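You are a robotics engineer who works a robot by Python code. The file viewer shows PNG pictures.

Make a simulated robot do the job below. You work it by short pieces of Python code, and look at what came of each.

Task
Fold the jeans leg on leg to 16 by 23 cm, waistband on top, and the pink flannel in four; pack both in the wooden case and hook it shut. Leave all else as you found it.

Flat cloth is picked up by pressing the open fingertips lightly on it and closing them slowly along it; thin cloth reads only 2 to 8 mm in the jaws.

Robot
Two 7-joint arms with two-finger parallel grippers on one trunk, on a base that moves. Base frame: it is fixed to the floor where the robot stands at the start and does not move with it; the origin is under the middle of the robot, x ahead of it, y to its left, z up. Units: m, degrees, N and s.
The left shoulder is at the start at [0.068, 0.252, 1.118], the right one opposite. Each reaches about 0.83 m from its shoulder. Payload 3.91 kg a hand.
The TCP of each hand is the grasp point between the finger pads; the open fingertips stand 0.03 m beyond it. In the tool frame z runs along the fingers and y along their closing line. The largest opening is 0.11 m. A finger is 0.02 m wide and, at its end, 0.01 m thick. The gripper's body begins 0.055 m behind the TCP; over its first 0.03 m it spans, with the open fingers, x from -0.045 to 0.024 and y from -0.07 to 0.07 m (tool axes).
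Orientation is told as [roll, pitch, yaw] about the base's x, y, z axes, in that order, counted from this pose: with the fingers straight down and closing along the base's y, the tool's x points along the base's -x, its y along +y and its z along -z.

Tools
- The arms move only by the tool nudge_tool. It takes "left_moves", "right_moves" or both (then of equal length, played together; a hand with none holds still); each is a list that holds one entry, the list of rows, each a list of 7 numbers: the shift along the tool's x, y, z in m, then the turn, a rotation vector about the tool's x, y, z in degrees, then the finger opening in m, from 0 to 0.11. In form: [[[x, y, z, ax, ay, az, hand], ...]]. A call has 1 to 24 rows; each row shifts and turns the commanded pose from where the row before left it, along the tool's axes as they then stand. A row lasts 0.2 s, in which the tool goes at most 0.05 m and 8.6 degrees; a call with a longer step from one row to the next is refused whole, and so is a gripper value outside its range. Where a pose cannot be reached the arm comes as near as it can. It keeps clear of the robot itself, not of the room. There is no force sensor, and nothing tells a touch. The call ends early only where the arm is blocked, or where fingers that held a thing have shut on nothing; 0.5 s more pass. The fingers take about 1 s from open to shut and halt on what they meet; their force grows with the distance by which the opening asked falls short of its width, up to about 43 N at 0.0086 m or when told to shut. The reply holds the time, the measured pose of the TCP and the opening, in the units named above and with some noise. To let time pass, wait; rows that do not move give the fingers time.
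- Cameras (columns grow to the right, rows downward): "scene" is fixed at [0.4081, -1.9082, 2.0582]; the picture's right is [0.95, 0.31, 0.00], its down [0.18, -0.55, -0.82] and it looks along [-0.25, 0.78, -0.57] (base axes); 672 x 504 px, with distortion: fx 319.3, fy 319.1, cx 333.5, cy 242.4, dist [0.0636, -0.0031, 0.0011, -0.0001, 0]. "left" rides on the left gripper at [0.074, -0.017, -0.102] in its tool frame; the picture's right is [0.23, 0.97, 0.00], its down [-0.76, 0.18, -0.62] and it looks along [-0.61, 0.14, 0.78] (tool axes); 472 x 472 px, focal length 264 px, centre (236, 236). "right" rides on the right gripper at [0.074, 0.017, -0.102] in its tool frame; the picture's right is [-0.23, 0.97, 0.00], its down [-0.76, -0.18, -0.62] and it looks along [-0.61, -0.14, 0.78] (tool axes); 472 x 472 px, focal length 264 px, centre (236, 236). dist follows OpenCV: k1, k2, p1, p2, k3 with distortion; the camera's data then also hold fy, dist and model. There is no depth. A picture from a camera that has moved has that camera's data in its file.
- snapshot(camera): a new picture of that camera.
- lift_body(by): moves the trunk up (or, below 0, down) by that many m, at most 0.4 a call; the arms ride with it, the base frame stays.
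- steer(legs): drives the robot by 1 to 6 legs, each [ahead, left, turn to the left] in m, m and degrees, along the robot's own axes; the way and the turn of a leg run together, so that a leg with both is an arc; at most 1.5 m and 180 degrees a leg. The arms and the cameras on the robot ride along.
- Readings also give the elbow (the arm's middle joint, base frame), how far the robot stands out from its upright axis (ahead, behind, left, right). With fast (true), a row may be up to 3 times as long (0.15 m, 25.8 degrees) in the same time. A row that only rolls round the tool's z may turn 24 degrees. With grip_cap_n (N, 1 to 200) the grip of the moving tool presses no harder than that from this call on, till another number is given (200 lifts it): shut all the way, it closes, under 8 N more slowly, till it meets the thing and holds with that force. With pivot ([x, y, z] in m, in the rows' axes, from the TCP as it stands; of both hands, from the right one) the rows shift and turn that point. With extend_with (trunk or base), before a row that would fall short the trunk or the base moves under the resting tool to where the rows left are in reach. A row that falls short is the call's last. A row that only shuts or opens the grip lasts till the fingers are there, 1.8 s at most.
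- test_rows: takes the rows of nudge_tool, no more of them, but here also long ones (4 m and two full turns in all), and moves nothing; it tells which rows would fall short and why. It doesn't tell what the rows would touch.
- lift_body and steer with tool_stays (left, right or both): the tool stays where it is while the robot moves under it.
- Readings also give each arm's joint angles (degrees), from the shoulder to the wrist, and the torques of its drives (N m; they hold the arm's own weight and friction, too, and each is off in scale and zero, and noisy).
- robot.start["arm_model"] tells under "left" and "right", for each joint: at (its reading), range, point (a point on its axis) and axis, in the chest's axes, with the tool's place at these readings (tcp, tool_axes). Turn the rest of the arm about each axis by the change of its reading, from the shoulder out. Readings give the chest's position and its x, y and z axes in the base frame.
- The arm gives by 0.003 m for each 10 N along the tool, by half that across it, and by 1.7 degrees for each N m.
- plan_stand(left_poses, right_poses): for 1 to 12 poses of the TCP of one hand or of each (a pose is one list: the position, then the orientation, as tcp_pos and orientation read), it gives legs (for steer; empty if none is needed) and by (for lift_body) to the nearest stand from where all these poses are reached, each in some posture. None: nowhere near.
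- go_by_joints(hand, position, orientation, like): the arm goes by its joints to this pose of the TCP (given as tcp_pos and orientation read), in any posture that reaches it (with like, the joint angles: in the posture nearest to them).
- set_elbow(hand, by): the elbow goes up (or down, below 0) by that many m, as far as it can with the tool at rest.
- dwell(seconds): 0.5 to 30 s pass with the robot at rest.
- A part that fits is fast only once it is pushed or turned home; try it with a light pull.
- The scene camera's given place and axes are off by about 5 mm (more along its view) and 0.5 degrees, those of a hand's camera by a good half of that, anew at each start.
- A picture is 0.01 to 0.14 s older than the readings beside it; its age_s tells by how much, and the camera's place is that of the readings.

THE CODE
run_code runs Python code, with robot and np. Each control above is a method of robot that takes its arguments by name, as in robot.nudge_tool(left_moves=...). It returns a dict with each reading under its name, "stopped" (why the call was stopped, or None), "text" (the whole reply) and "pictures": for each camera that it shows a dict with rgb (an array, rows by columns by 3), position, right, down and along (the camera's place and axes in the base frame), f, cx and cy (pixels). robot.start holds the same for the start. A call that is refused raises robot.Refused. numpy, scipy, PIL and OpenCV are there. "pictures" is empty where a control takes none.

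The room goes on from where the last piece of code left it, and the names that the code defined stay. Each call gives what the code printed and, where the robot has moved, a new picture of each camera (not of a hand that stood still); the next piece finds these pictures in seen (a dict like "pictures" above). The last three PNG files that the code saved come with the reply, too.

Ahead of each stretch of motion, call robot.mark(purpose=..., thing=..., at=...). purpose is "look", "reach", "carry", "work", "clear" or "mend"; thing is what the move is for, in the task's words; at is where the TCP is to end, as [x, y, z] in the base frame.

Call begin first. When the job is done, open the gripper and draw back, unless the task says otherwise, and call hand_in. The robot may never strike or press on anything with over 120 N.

Request:
begin()

```text
The code runs in /workdir/runs/start0.
t: 0.0
left_tcp_pos: [0.4277, 0.2614, 0.9459]
left_orientation: [-0.3, 0.0, 0.4]
left_grip_width: 0.1101
left_joint angles: [110.3, 58.7, -77.1, 122.6, 89.8, -97.1, 63.8]
left_joint torques: [9.56, 0.78, 6.07, 0.69, 0.02, 0.18, 0.25]
left_elbow: [0.264, 0.5211, 1.0968]
right_tcp_pos: [0.2917, -0.0774, 1.0214]
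right_orientation: [0.4, -0.1, -0.4]
right_grip_width: 0.1101
right_joint angles: [119.9, 24.5, -70.9, 135.7, 105.1, -102.3, 113.5]
right_joint torques: [13.72, -1.07, 6.34, -3.65, -0.19, -0.26, 0.08]
right_elbow: [0.3821, -0.3639, 1.1371]
trunk travel left (down, up): [-0.383, 0.132]
robot x, y, heading: [-0.0027, 0.0011, -0.2]
stands out: [0.47, 0.3, 0.59, 0.44]
chest position: [0.0499, 0.0001, 1.1277]
chest axes: [[0.88, 0.0, -0.475], [0.0, 1.0, 0.0], [0.475, 0.0, 0.88]]
at 0 s; pictures: scene, right, left
```

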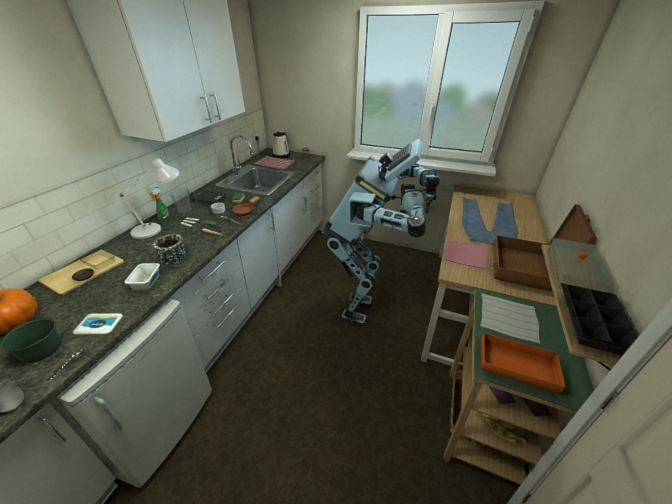

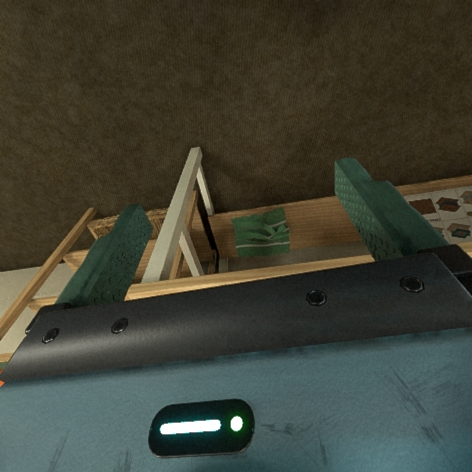

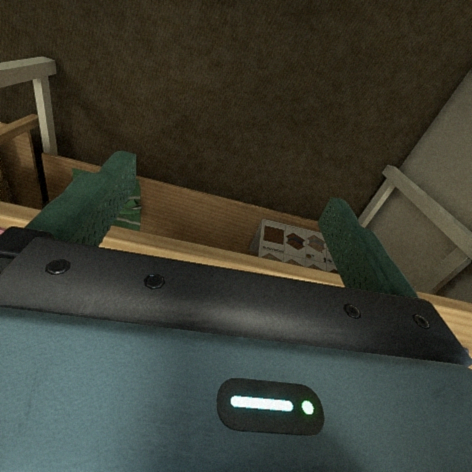

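```python
import numpy as np, cv2, json
from PIL import Image
st=robot.start
for k,v in st.items():
    if k not in('pictures','text'): print(k, v)
p=st['pictures']['scene']
print({k:v for k,v in p.items() if k!='rgb'})
for c in('left','right'): print({k:v for k,v in st['pictures'][c].items() if k!='rgb'})
im=Image.fromarray(p['rgb'])
im.crop((420,170,640,350)).resize((1320,1080),Image.BICUBIC).save('a.png')
```

```text
stopped None
t 0.0
left_tcp_pos [0.4277, 0.2614, 0.9459]
left_orientation [-0.3, 0.0, 0.4]
left_grip_width 0.1101
left_joint angles [110.3, 58.7, -77.1, 122.6, 89.8, -97.1, 63.8]
left_joint torques [9.56, 0.78, 6.07, 0.69, 0.02, 0.18, 0.25]
left_elbow [0.264, 0.5211, 1.0968]
right_tcp_pos [0.2917, -0.0774, 1.0214]
right_orientation [0.4, -0.1, -0.4]
right_grip_width 0.1101
right_joint angles [119.9, 24.5, -70.9, 135.7, 105.1, -102.3, 113.5]
right_joint torques [13.72, -1.07, 6.34, -3.65, -0.19, -0.26, 0.08]
right_elbow [0.3821, -0.3639, 1.1371]
trunk travel left (down, up) [-0.383, 0.132]
robot x, y, heading [-0.0027, 0.0011, -0.2]
stands out [0.47, 0.3, 0.59, 0.44]
chest position [0.0499, 0.0001, 1.1277]
chest axes [[0.88, 0.0, -0.475], [0.0, 1.0, 0.0], [0.475, 0.0, 0.88]]
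arm_model {'left': {'at': [110.31, 58.73, -77.11, 122.58, 89.83, -97.06, 63.8], 'range': [[-66.0, 170.0], [-23.0, 147.0], [-147.0, 147.0], [2.0, 144.0], [-164.0, 164.0], [-115.0, 115.0], [-172.0, 172.0]], 'point': [[0.02, 0.182, 0.0], [0.02, 0.252, 0.0], [0.0686, 0.3373, 0.018], [0.2031, 0.5213, 0.0749], [0.2593, 0.4476, 0.1192], [0.3285, 0.2624, 0.1867], [0.3546, 0.2621, 0.1383]], 'axis': [[0.0, -1.0, 0.0], [-0.347, 0.0, 0.9379], [-0.4867, -0.8548, -0.1801], [0.5171, -0.1158, -0.848], [-0.3311, 0.8866, -0.323], [-0.7877, -0.4482, -0.4227], [-0.4749, 0.0046, 0.88]], 'slides': [False, False, False, False, False, False, False], 'tcp': [0.4187, 0.2615, 0.0195], 'tool_axes': [[-0.88, -0.0074, -0.4748], [-0.0043, 1.0, -0.0076], [0.4749, -0.0046, -0.88]]}, 'right': {'at': [119.92, 24.48, -70.91, 135.68, 105.1, -102.27, 113.51], 'range': [[-66.0, 170.0], [-23.0, 147.0], [-147.0, 147.0], [2.0, 144.0], [-164.0, 164.0], [-115.0, 115.0], [-172.0, 172.0]], 'point': [[0.02, -0.182, 0.0], [0.02, -0.252, 0.0], [0.0988, -0.2934, 0.0453], [0.2878, -0.3641, 0.1654], [0.2648, -0.2661, 0.1862], [0.1726, -0.0787, 0.1882], [0.1988, -0.0783, 0.1399]], 'axis': [[0.0, -1.0, 0.0], [0.4987, 0.0, -0.8667], [0.7888, -0.4143, 0.4539], [-0.5888, -0.2977, 0.7515], [-0.4413, 0.8973, 0.0097], [0.8072, 0.3922, 0.4412], [0.4769, 0.0072, -0.8789]], 'slides': [False, False, False, False, False, False, False], 'tcp': [0.2632, -0.0773, 0.0212], 'tool_axes': [[-0.879, 0.0074, -0.4768], [0.0031, 0.9999, 0.0098], [0.4769, 0.0072, -0.8789]]}}
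{'position': array([ 0.4081, -1.9082,  2.0582]), 'right': array([0.9515, 0.3075, 0.    ]), 'down': array([ 0.1766, -0.5465, -0.8186]), 'along': array([-0.2517,  0.7789, -0.5744]), 'f': 319.3, 'cx': 333.5, 'cy': 242.4, 'fy': 319.1, 'dist': array([ 0.0636, -0.0031,  0.0011, -0.0001,  0.    ]), 'model': 'radial', 'age_s': 0.081}
{'position': array([0.3549, 0.2442, 1.0487]), 'right': array([-0.2355,  0.9718, -0.0043]), 'down': array([0.7606, 0.187 , 0.6217]), 'along': array([ 0.605 ,  0.1431, -0.7832]), 'f': 263.5, 'cx': 236.0, 'cy': 236.0, 'age_s': 0.04}
{'position': array([ 0.2163, -0.0599,  1.1245]), 'right': array([0.2335, 0.9723, 0.0073]), 'down': array([ 0.7596, -0.1871,  0.6229]), 'along': array([ 0.607 , -0.1399, -0.7823]), 'f': 263.5, 'cx': 236.0, 'cy': 236.0, 'age_s': 0.025}
at 0 s; pictures: a.png
```

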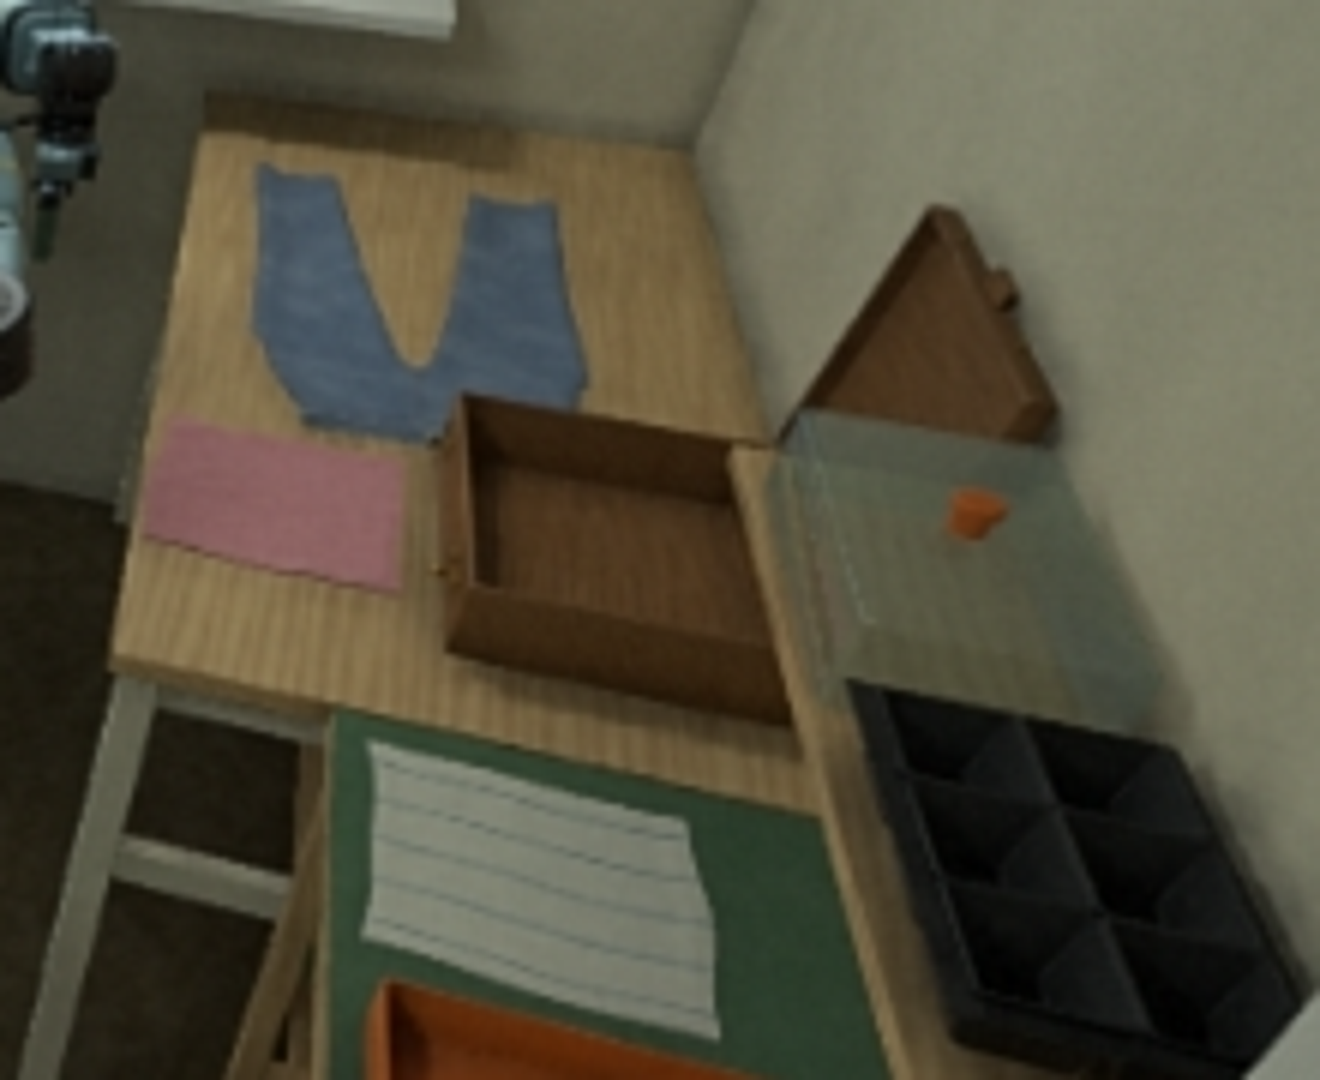

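```python
from scipy.spatial.transform import Rotation as Rot
def snap(c,n=1):
    ps=[robot.snapshot(camera=c)['pictures'][c] for i in range(n)]
    p=dict(ps[-1]); p['rgb']=np.mean([q['rgb'].astype(float) for q in ps],0).round().astype(np.uint8); return p
def ray(p,u,v):
    if 'dist' in p:
        K=np.array([[p['f'],0,p['cx']],[0,p['fy'],p['cy']],[0,0,1.]])
        x,y=cv2.undistortPoints(np.array([[[u,v]]],float),K,np.array(p['dist'],float))[0,0]
    else: x,y=(u-p['cx'])/p['f'],(v-p['cy'])/p['f']
    d=x*np.array(p['right'])+y*np.array(p['down'])+np.array(p['along']); return d/np.linalg.norm(d)
def hit(p,u,v,z):
    d=ray(p,u,v); o=np.array(p['position']); return o+d*(z-o[2])/d[2]
def proj(p,P):
    P=np.atleast_2d(np.array(P,float))-p['position']
    c=np.stack([P@p['right'],P@p['down'],P@p['along']],1)
    x,y=c[:,0]/c[:,2],c[:,1]/c[:,2]
    if 'dist' in p:
        k1,k2,p1,p2,k3=p['dist']; r=x*x+y*y; g=1+k1*r+k2*r*r+k3*r**3
        x,y=x*g+2*p1*x*y+p2*(r+2*x*x), y*g+p1*(r+2*y*y)+2*p2*x*y
    return np.stack([x*p['f']+p['cx'],y*p.get('fy',p['f'])+p['cy']],1)
def tri(obs):
    A=np.zeros((3,3));b=np.zeros(3)
    for p,u,v in obs:
        d=ray(p,u,v);M=np.eye(3)-np.outer(d,d);A+=M;b+=M@p['position']
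    X=np.linalg.solve(A,b); return X,[ (proj(p,X)[0]-[u,v]).round(1) for p,u,v in obs]
def crop(p,box,s,name,gain=1.0,grid=0):
    a=p['rgb'] if isinstance(p,dict) else p
    x0,y0,x1,y1=box
    b=cv2.resize(a[y0:y1,x0:x1],None,fx=s,fy=s,interpolation=cv2.INTER_CUBIC)
    b=np.clip(b.astype(float)*gain,0,255).astype(np.uint8).copy()
    if grid:
        for u in range((x0//grid+1)*grid,x1,grid):
            X=int((u-x0+.5)*s); cv2.line(b,(X,0),(X,10),(255,255,0),1); cv2.putText(b,str(u),(X-12,22),0,0.4,(255,255,0),1)
        for v in range((y0//grid+1)*grid,y1,grid):
            Y=int((v-y0+.5)*s); cv2.line(b,(0,Y),(10,Y),(255,255,0),1); cv2.putText(b,str(v),(12,Y+4),0,0.4,(255,255,0),1)
    Image.fromarray(b).save(name)
def ortho(p,z,xr,yr,res=0.001,name=None,gain=1.0,grid=0.05):
    # top view: picture up = +x, picture left = +y
    xs=np.arange(xr[1],xr[0],-res); ys=np.arange(yr[1],yr[0],-res)
    Y,X=np.meshgrid(ys,xs); P=np.stack([X.ravel(),Y.ravel(),np.full(X.size,z)],1)
    uv=proj(p,P).astype(np.float32); beh=((P-p['position'])@p['along'])<=0; uv[beh]=-10
    o=cv2.remap(p['rgb'],uv[:,0].reshape(X.shape),uv[:,1].reshape(X.shape),cv2.INTER_CUBIC)
    o=np.clip(o.astype(float)*gain,0,255).astype(np.uint8); raw=o.copy()
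    if grid:
        ov=o.copy()
        for x in np.arange(np.ceil(xr[0]/grid)*grid,xr[1],grid):
            r=int(round((xr[1]-x)/res)); cv2.line(ov,(0,r),(o.shape[1],r),(255,255,255),1); cv2.putText(o,'%.2f'%x,(2,r-2),0,0.4,(255,255,0),1); cv2.putText(ov,'%.2f'%x,(2,r-2),0,0.4,(255,255,0),1)
        for y in np.arange(np.ceil(yr[0]/grid)*grid,yr[1],grid):
            c=int(round((yr[1]-y)/res)); cv2.line(ov,(c,0),(c,o.shape[0]),(255,255,255),1); cv2.putText(o,'%.2f'%y,(c+2,12),0,0.4,(255,255,0),1); cv2.putText(ov,'%.2f'%y,(c+2,12),0,0.4,(255,255,0),1)
        o=(0.75*o+0.25*ov).astype(np.uint8)
    if name: Image.fromarray(o).save(name)
    return raw
S0=snap('scene',12); L0=snap('left',4); R0=snap('right',4)
crop(S0,(410,170,620,380),6,'a.png',1.4,10)
crop(L0,(0,0,472,472),2,'b.png',1.3,20)
crop(R0,(0,0,472,472),2,'c.png',1.3,20)
```

```text
at 0 s; pictures: a.png, b.png, c.png
```

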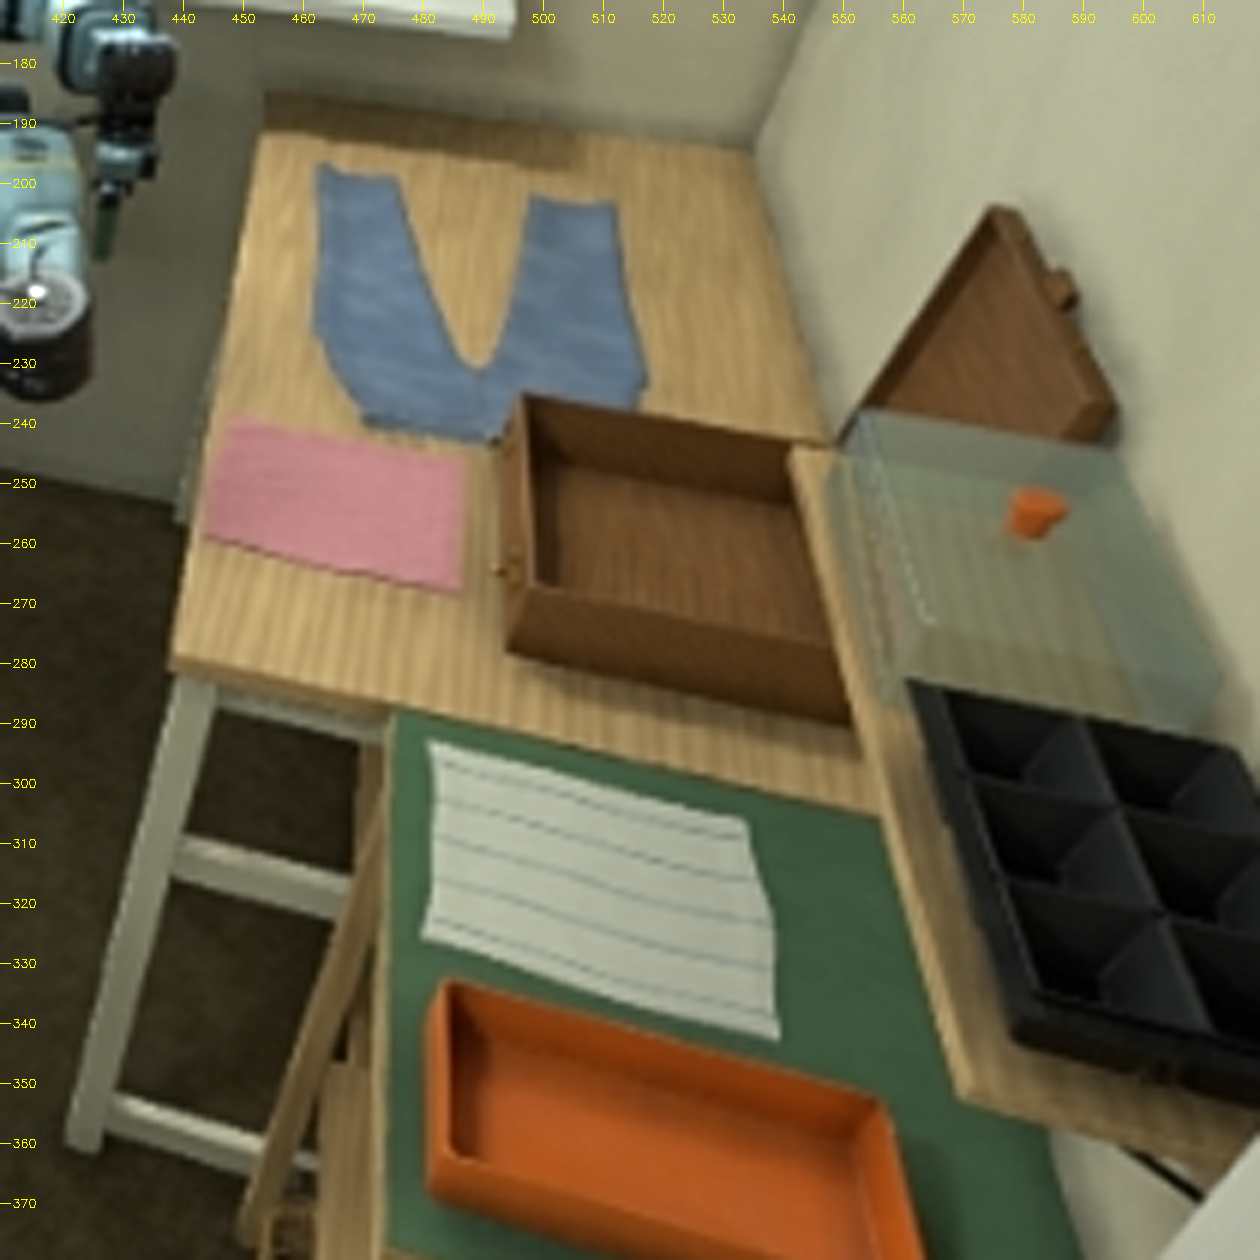

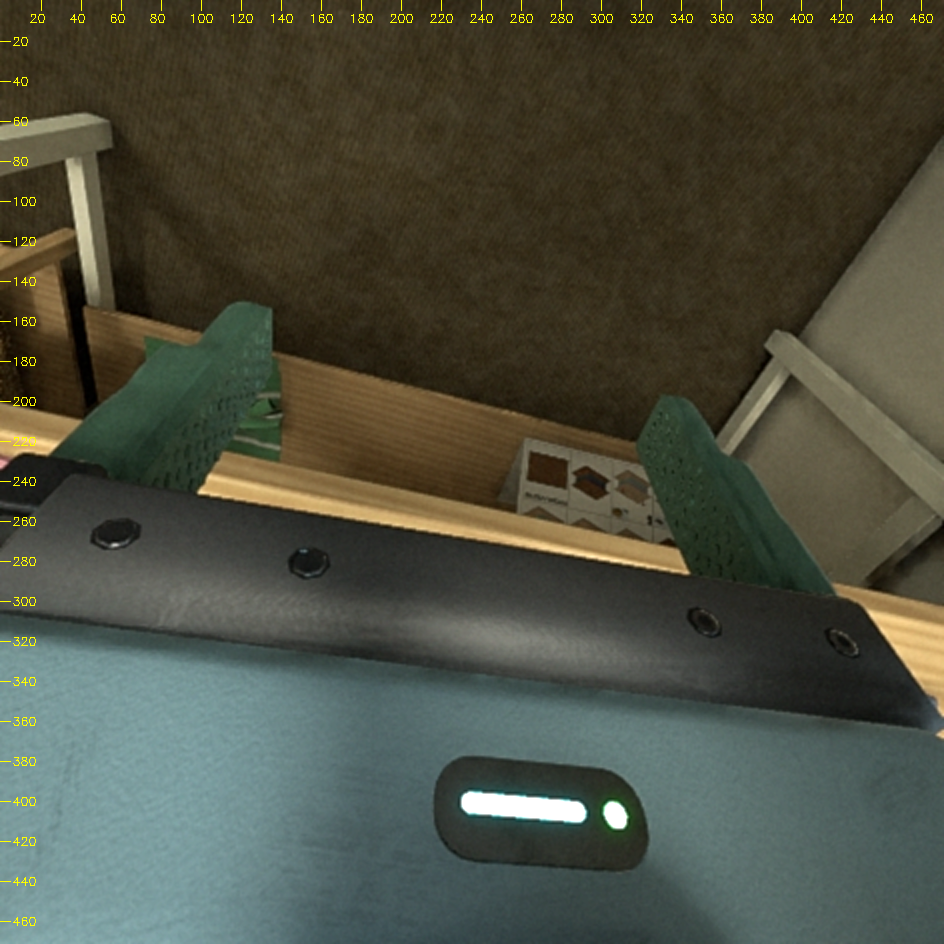

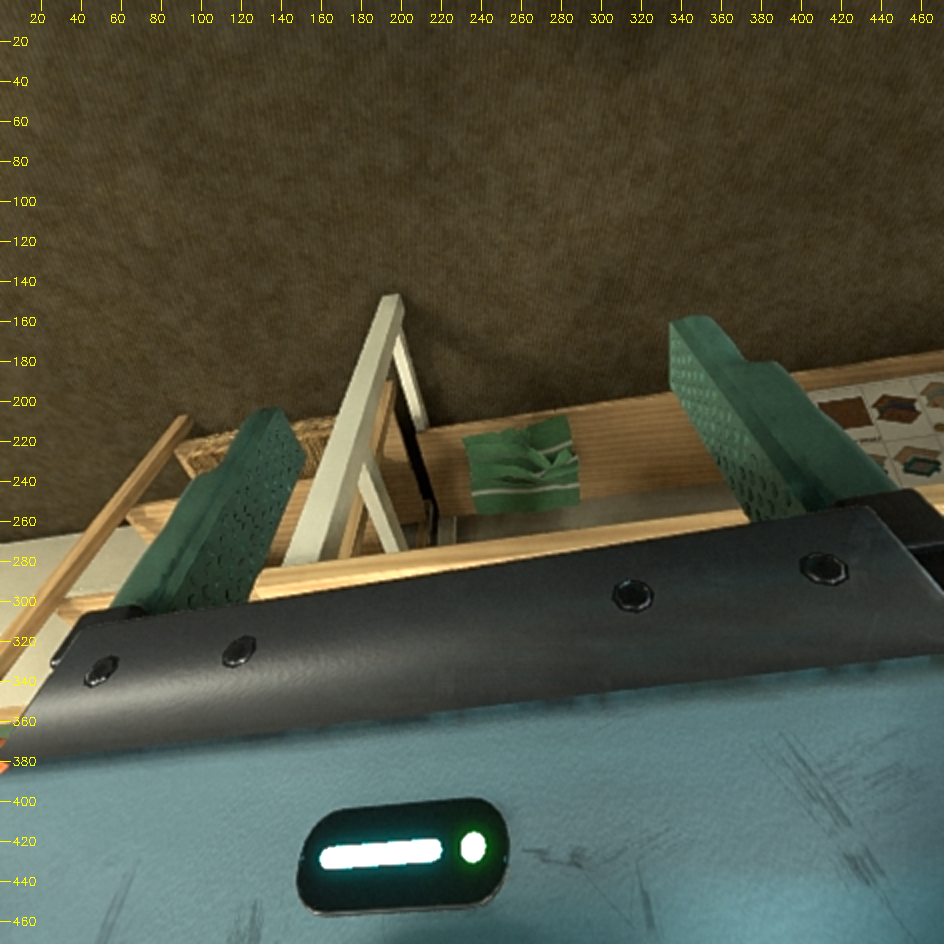

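```python
L0=snap('left',10); R0=snap('right',10)
crop(L0,(240,205,350,285),8,'a.png',1.8)
crop(R0,(395,170,472,260),8,'b.png',1.8)
print(hit(S0,424,361.5,0), hit(L0,53,62,0),hit(R0,196,147,0))
for z in (0.68,0.70,0.72,0.74,0.76,0.78):
    print(z, hit(S0,438,278.5,z).round(3),hit(S0,453.5,185,z).round(3),'L',hit(L0,105,237,z).round(3),hit(L0,335,279,z).round(3),'R',hit(R0,200,282,z).round(3),hit(R0,300,265,z).round(3))
```

```text
[ 0.59426266 -0.34751566  0.        ] [ 0.58943075 -0.3329239   0.        ] [ 0.57271725 -0.31370205  0.        ]
0.68 [ 0.568 -0.217  0.68 ] [0.636 1.278 0.68 ] L [0.698 0.084 0.68 ] [0.701 0.535 0.68 ] R [ 0.683 -0.261  0.68 ] [ 0.683 -0.013  0.68 ]
0.7 [ 0.565 -0.242  0.7  ] [0.633 1.232 0.7  ] L [0.68  0.092 0.7  ] [0.682 0.519 0.7  ] R [ 0.662 -0.252  0.7  ] [ 0.662 -0.015  0.7  ]
0.72 [ 0.563 -0.266  0.72 ] [0.629 1.186 0.72 ] L [0.661 0.101 0.72 ] [0.663 0.503 0.72 ] R [ 0.641 -0.243  0.72 ] [ 0.641 -0.017  0.72 ]
0.74 [ 0.561 -0.291  0.74 ] [0.626 1.14  0.74 ] L [0.642 0.11  0.74 ] [0.644 0.488 0.74 ] R [ 0.62  -0.234  0.74 ] [ 0.62  -0.019  0.74 ]
0.76 [ 0.558 -0.315  0.76 ] [0.623 1.093 0.76 ] L [0.624 0.118 0.76 ] [0.626 0.472 0.76 ] R [ 0.599 -0.225  0.76 ] [ 0.599 -0.021  0.76 ]
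0.78 [ 0.556 -0.34   0.78 ] [0.619 1.047 0.78 ] L [0.605 0.127 0.78 ] [0.607 0.456 0.78 ] R [ 0.578 -0.216  0.78 ] [ 0.578 -0.023  0.78 ]
at 0 s; pictures: a.png, b.png
```

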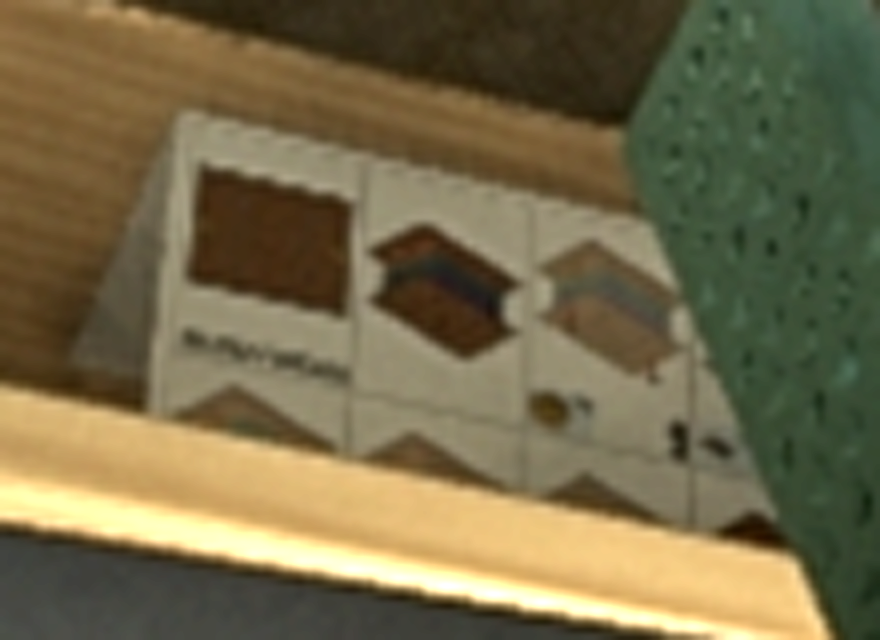

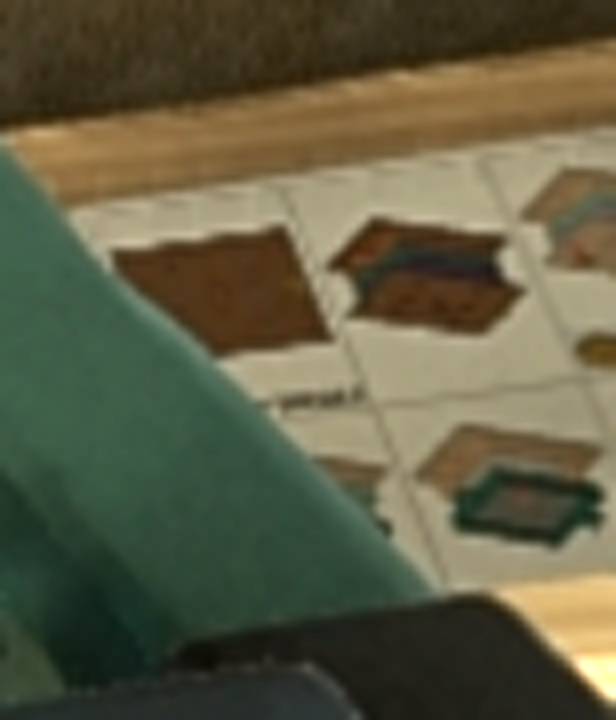

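```python
ortho(S0,0.78,(0.45,1.45),(-0.5,1.15),0.0015,'a.png',1.4,0.1)
for z in (0.76,0.78,0.80,0.82):
    print(z,[hit(S0,u,v,z).round(3)[:2] for u,v in [(438,278.5),(443.5,250),(448,220),(452.5,192)]])
```

```text
0.76 [array([ 0.558, -0.315]), array([ 0.578, -0.003]), array([0.595, 0.417]), array([0.617, 0.937])]
0.78 [array([ 0.556, -0.34 ]), array([ 0.576, -0.032]), array([0.592, 0.381]), array([0.614, 0.893])]
0.8 [array([ 0.554, -0.364]), array([ 0.573, -0.062]), array([0.589, 0.345]), array([0.611, 0.849])]
0.82 [array([ 0.552, -0.389]), array([ 0.57 , -0.091]), array([0.586, 0.309]), array([0.608, 0.806])]
at 0 s; pictures: a.png
```

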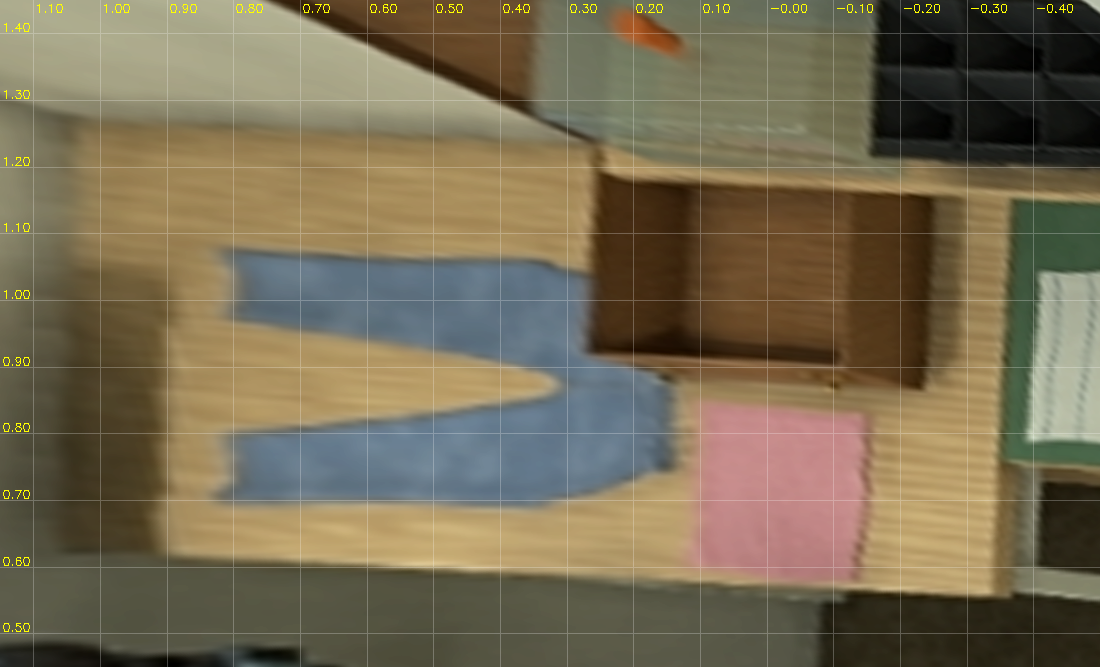

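```python
crop(L0,(90,215,360,300),5,'a.png',1.0,10)
crop(R0,(110,240,380,315),5,'b.png',1.0,10)
crop(S0,(320,120,470,340),5,'c.png',1.6,10)
for z in (0.81,):
  for P in ([[0.70,0.78,z,0,0,0],[1.05,0.78,z,0,0,0]],):
    r=robot.plan_stand(left_poses=P,right_poses=[[0.74,0.22,z,0,0,0],[1.02,0.22,z,0,0,0]]); print(r['text'])
r=robot.plan_stand(left_poses=[[1.25,0.0,1.15,0,-80,0]]); print(r['text'])
```

```text
legs: [[0.525, 0.3, 0.0]]
by: 0.0
legs: [[0.375, -0.075, 0.0], [0.0, 0.0, -30.0]]
by: 0.0
at 0 s; pictures: scene, a.png, b.png, c.png
```

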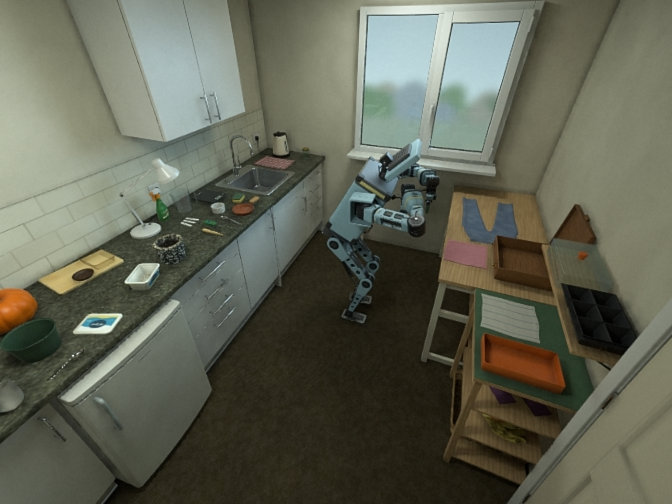

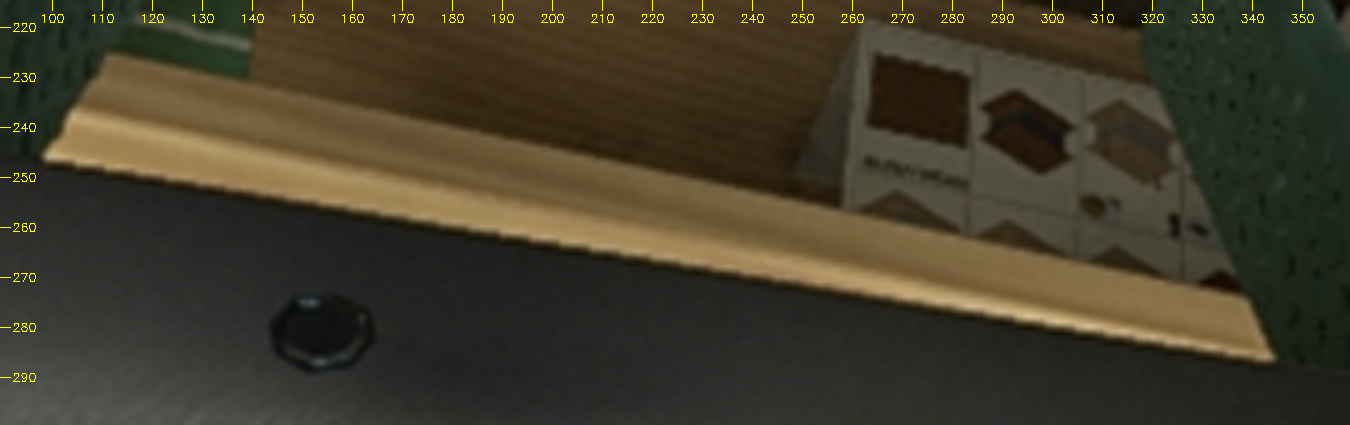

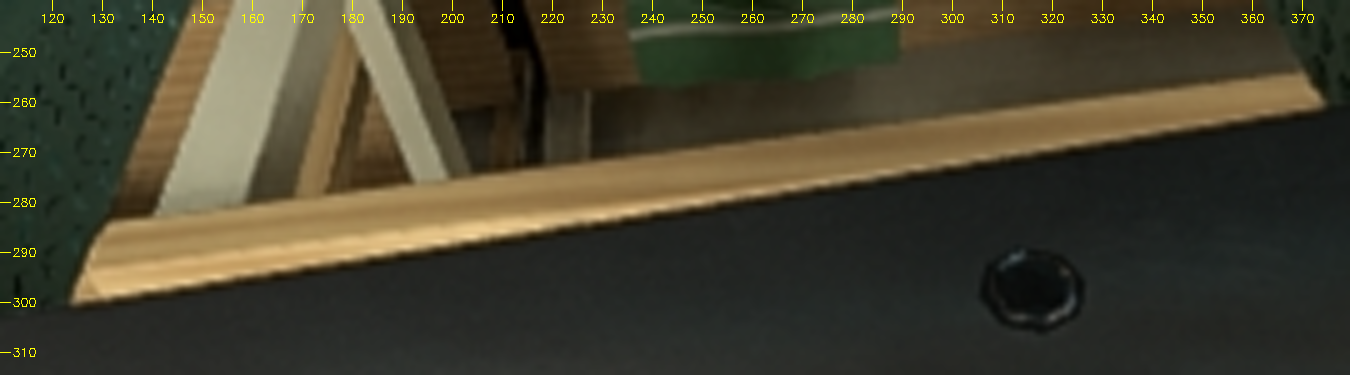

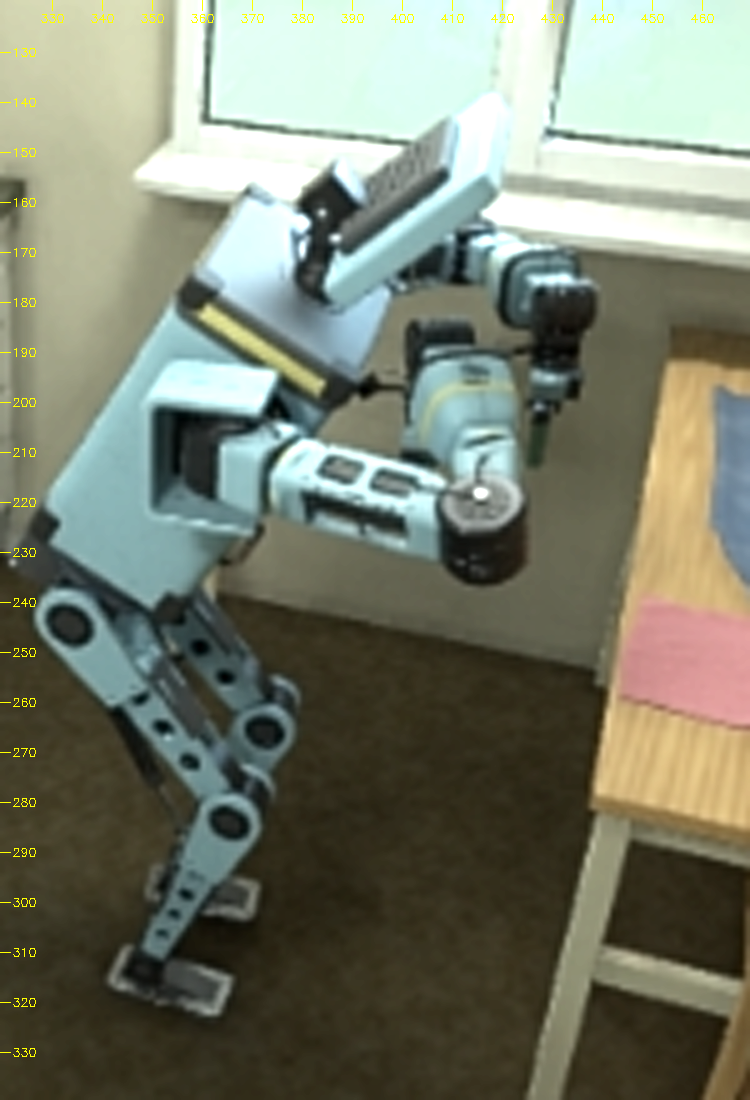

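```python
def hity(p,u,v,y):
    d=ray(p,u,v); o=np.array(p['position']); return o+d*(y-o[1])/d[1]
def hitx(p,u,v,x):
    d=ray(p,u,v); o=np.array(p['position']); return o+d*(x-o[0])/d[0]
for n,u,v,y in [('knee front',372,282,-0.13),('hip',334,244,-0.2),('torso front low',355,240,-0.17),('torso front mid',371,226,-0.15),('torso top',389,198,-0.17),('toe',365,321,-0.15),('head',420,150,-0.1)]:
    print(n,hity(S0,u,v,y).round(3))
for z in (0.76,0.78,0.79,0.80,0.82):
    print(z,'L',[hit(L0,u,v,z).round(3)[:2] for u,v in [(106,236),(200,255),(300,276)]],'R',[hit(R0,u,v,z).round(3)[:2] for u,v in [(128,294),(200,283.5),(260,275)]])
print(proj(S0,[0.4277,0.2614,0.9159]),proj(S0,[0.4277,0.2614-0.06,0.9159]),proj(S0,[0.4277,0.2614+0.06,0.9159]))
print(tri([(S0,438,278.5),(R0,127,294)]))
```

```text
knee front [ 0.134 -0.13   0.452]
hip [-0.14  -0.2    0.786]
torso front low [-0.001 -0.17   0.829]
torso front mid [ 0.097 -0.15   0.948]
torso top [ 0.195 -0.17   1.176]
toe [ 0.109 -0.15   0.04 ]
head [ 0.325 -0.1    1.456]
0.76 L [array([0.621, 0.12 ]), array([0.626, 0.254]), array([0.632, 0.415])] R [array([ 0.598, -0.386]), array([ 0.603, -0.226]), array([ 0.608, -0.102])]
0.78 L [array([0.603, 0.128]), array([0.607, 0.253]), array([0.613, 0.403])] R [array([ 0.577, -0.368]), array([ 0.582, -0.217]), array([ 0.586, -0.099])]
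0.79 L [array([0.594, 0.133]), array([0.598, 0.253]), array([0.604, 0.397])] R [array([ 0.566, -0.359]), array([ 0.571, -0.213]), array([ 0.576, -0.098])]
0.8 L [array([0.585, 0.137]), array([0.588, 0.252]), array([0.594, 0.391])] R [array([ 0.556, -0.35 ]), array([ 0.561, -0.208]), array([ 0.565, -0.097])]
0.82 L [array([0.566, 0.146]), array([0.569, 0.252]), array([0.575, 0.379])] R [array([ 0.535, -0.332]), array([ 0.539, -0.199]), array([ 0.543, -0.095])]
[[427.57923369 208.55136771]] [[426.89436754 212.45302308]] [[428.23922214 204.80039571]]
(array([ 0.55672745, -0.35579204,  0.79530761]), [array([ 0.4, -0.2]), array([-0.8, -1.2])])
at 0 s; pictures: none, as the robot has not moved
```

```python
from scipy.optimize import least_squares
from scipy.spatial.transform import Slerp
Rz0=np.diag([-1.,1,-1])
def RM(o): return Rot.from_euler('xyz',o,degrees=True).as_matrix()@Rz0
def OR(R): return Rot.from_matrix(R@Rz0).as_euler('xyz',degrees=True)
def rv(ax,deg): return Rot.from_rotvec(np.radians(deg)*np.array(ax,float)/np.linalg.norm(ax)).as_matrix()
AM=st['arm_model']
def fk(h,q,cp,cA):
    m=AM[h]; R=np.eye(3); t=np.zeros(3); pts=[]
    for i in range(7):
        p=np.array(m['point'][i]); a=np.array(m['axis'][i]); pts.append(R@p+t)
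        Ri=rv(a,q[i]-m['at'][i]); t=R@(p-Ri@p)+t; R=R@Ri
    P=R@np.array(m['tcp'])+t; T=R@np.array(m['tool_axes']).T
    return cp+cA@P, cA@T, [cp+cA@x for x in pts]
def chest(r): return np.array(r['chest position']), np.array(r['chest axes']).T
cp0,cA0=chest(st)
for h in('left','right'):
    P,T,pts=fk(h,st[h+'_joint angles'],cp0,cA0); print(P.round(4),OR(T).round(1),np.round(pts,3))
def ik(h,P,R,cp,cA,q0):
    rg=np.array(AM[h]['range']); q0=np.clip(q0,rg[:,0]+3,rg[:,1]-3)
    def f(q):
        p,T,_=fk(h,q,cp,cA); return np.r_[(p-P)*1000,Rot.from_matrix(T@R.T).as_rotvec()*200,(q-q0)*0.003]
    s=least_squares(f,q0,bounds=(rg[:,0]+2,rg[:,1]-2)); p,T,pts=fk(h,s.x,cp,cA)
    return s.x,np.linalg.norm(s.fun[:6]),pts[3]
print('sill',[hity(S0,495,175,y).round(3) for y in (0.88,0.92,0.96)],[hity(S0,495,163,y).round(3) for y in (1.0,1.03)])
ZT=0.79
print('wall corner',hit(S0,535,195,ZT))
print('case near-right bottom',hit(S0,494,277.5,ZT),'rim',hity(S0,497.5,267,-0.24),hitx(S0,497.5,267,0.865), 'left rim',hitx(S0,496.5,235,0.88),hity(S0,496.5,235,0.13))
print('lid',hity(S0,575,203.5,0.13),hity(S0,595.5,238,-0.24))
```

```text
[0.4276 0.2615 0.946 ] [-0.2 -0.   0.4] [[0.068 0.182 1.118]
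 [0.068 0.252 1.118]
 [0.119 0.337 1.111]
 [0.264 0.521 1.097]
 [0.335 0.448 1.109]
 [0.428 0.262 1.136]
 [0.428 0.262 1.081]]
[ 0.2916 -0.0774  1.0213] [ 0.4 -0.1 -0.4] [[ 0.068 -0.182  1.118]
 [ 0.068 -0.252  1.118]
 [ 0.158 -0.293  1.121]
 [ 0.382 -0.364  1.136]
 [ 0.371 -0.266  1.166]
 [ 0.291 -0.079  1.211]
 [ 0.291 -0.078  1.156]]
sill [array([0.9 , 0.88, 0.98]), array([0.907, 0.92 , 0.965]), array([0.914, 0.96 , 0.949])] [array([0.893, 1.   , 1.037]), array([0.898, 1.03 , 1.026])]
wall corner [1.26794283 1.00992034 0.79      ]
case near-right bottom [ 0.86356286 -0.23965025  0.79      ] rim [ 0.86105365 -0.24        0.86961719] [ 0.865      -0.22546582  0.85926167] left rim [0.88       0.09883183 0.87977648] [0.88732836 0.13       0.86147617]
lid [1.21612451 0.13       1.14776544] [ 1.21473108 -0.24        1.14597077]
at 0 s; pictures: none, as the robot has not moved
```

```python
CMD={}; LAST={'r':st}
def sync(r,hs=('left','right')):
    for h in hs: CMD[h]=[np.array(r[h+'_tcp_pos']),RM(r[h+'_orientation']),CMD[h][2] if h in CMD else 0.11]
sync(st)
def show(r,hs=('left','right')):
    LAST['r']=r
    for h in hs:
        e=np.array(r[h+'_tcp_pos'])-CMD[h][0]
        print(h,r[h+'_tcp_pos'],r[h+'_orientation'],'w',r[h+'_grip_width'],'err mm',(e*1000).round(1),'q',r[h+'_joint angles'],'elb',r[h+'_elbow'],'tq',r[h+'_joint torques'])
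    print('t',r['t'],'stopped',r['stopped'],'base',r['robot x, y, heading'],'chest',r['chest position'])
def rows_from(h,poses):
    P,R,w=CMD[h]; rows=[]
    for (p,Rn,wn) in poses:
        rows.append([*map(float,R.T@(p-P)),*map(float,np.degrees(Rot.from_matrix(R.T@Rn).as_rotvec())),float(wn)]); P,R=np.array(p),Rn
    return rows
def wp(h,W):
    out=[tuple(CMD[h])]
    for x in W:
        p=np.array(x[0],float) if x[0] is not None else out[-1][0]
        R=x[1] if len(x)>1 and x[1] is not None else out[-1][1]
        R=RM(R) if np.ndim(R)==1 else R
        w=x[2] if len(x)>2 and x[2] is not None else out[-1][2]
        out.append((p,R,w))
    return out
def plan(Ws,step=0.04,ang=7.0,ease=True,nmin=1):
    K={h:wp(h,W) for h,W in Ws.items()}; m=len(next(iter(K.values())))-1
    c=np.array([max(max(np.linalg.norm(k[i+1][0]-k[i][0])/step,np.degrees(Rot.from_matrix(k[i][1].T@k[i+1][1]).magnitude())/ang,1e-3) for k in K.values()) for i in range(m)])
    s=np.r_[0,np.cumsum(c)]; n=max(int(np.ceil(s[-1]+(1.0 if ease and s[-1]>2 else 0))),nmin)
    wt=np.ones(n)
    if ease and n>3: wt[0]=0.55; wt[-1]=0.45
    u=np.cumsum(wt)/wt.sum()*s[-1]; out={}
    for h,k in K.items():
        o=[]
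        for x in u:
            i=min(np.searchsorted(s,x-1e-9,side='left')-1,m-1); i=max(i,0); f=min((x-s[i])/c[i],1)
            R=k[i][1]@Rot.from_rotvec(f*Rot.from_matrix(k[i][1].T@k[i+1][1]).as_rotvec()).as_matrix()
            o.append((k[i][0]+f*(k[i+1][0]-k[i][0]),R,k[i][2]+f*(k[i+1][2]-k[i][2])))
        out[h]=o
    return out
def play(PL,quiet=False,**kw):
    n=len(next(iter(PL.values()))); r=None
    nch=int(np.ceil(n/24)); sz=int(np.ceil(n/nch))
    for a in range(0,n,sz):
        args={h+'_moves':[rows_from(h,PL[h][a:a+sz])] for h in PL}
        r=robot.nudge_tool(**args,**kw)
        for h in PL: CMD[h]=list(PL[h][min(a+sz,n)-1])
        if r['stopped']:
            print('STOPPED',r['text']); show(r,tuple(PL)); sync(r,tuple(PL)); return r
    LAST['r']=r
    if not quiet: show(r,tuple(PL))
    return r
def go(left=None,right=None,step=0.04,ang=7.0,nmin=1,quiet=False,**kw):
    Ws={h:W for h,W in(('left',left),('right',right)) if W is not None}
    return play(plan(Ws,step,ang,nmin=nmin),quiet,**kw)
def test(left=None,right=None):
    args={h+'_moves':[rows_from(h,wp(h,W)[1:])] for h,W in(('left',left),('right',right)) if W is not None}
    print(robot.test_rows(**args)['text'])
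WL=[([0.44,0.33,1.12],[0,-18,0],0.11)]; WR=[([0.42,-0.07,1.12],[0,-18,0],0.11)]
test(WL,WR)
robot.mark(purpose='reach',thing='jeans',at=[0.65,0.48,1.12])
r=go(WL,WR)
r=robot.steer(legs=[[0.20,0.14,0]]); sync(r); show(r)
L1=snap('left',4); R1=snap('right',4)
crop(L1,(0,0,472,300),3,'a.png',1.1,20); crop(R1,(0,0,472,300),3,'b.png',1.1,20)
```

```text
every row is in reach
left [0.4395, 0.3305, 1.1201] [-0.2, -17.9, 0.2] w 0.1101 err mm [-0.5  0.5  0.1] q [126.5, 67.1, -64.2, 120.3, 95.5, -106.3, 53.3] elb [0.2181, 0.5479, 1.1539] tq [7.97, -1.67, 5.31, -1.6, -0.07, 0.26, 0.25]
right [0.4199, -0.0695, 1.1203] [-0.1, -17.7, 0.2] w 0.1101 err mm [-0.1  0.5  0.3] q [140.3, 26.1, -79.5, 115.7, 99.0, -99.5, 90.6] elb [0.3541, -0.3719, 1.2412] tq [15.24, -0.06, 6.74, -4.88, -0.58, -0.28, 0.01]
t 1.7 stopped None base [-0.0027, 0.0011, -0.2] chest [0.0497, 0.0004, 1.1285]
left [0.6436, 0.469, 1.1197] [-0.2, -17.9, 0.0] w 0.1101 err mm [0. 0. 0.] q [126.5, 67.0, -64.2, 120.3, 95.4, -106.3, 53.4] elb [0.4231, 0.6872, 1.1541] tq [7.91, -1.11, 5.17, -2.25, -0.18, 0.42, 0.24]
right [0.6226, 0.069, 1.12] [0.0, -17.9, 0.0] w 0.1101 err mm [0. 0. 0.] q [140.3, 26.3, -79.5, 116.0, 98.8, -99.4, 90.7] elb [0.5561, -0.2339, 1.241] tq [14.73, -0.92, 6.87, -5.1, -0.42, -0.32, 0.05]
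t 3.9 stopped None base [0.2003, 0.1417, -0.1] chest [0.2528, 0.1402, 1.1285]
at 4 s; pictures: scene, right, left, a.png, b.png
```

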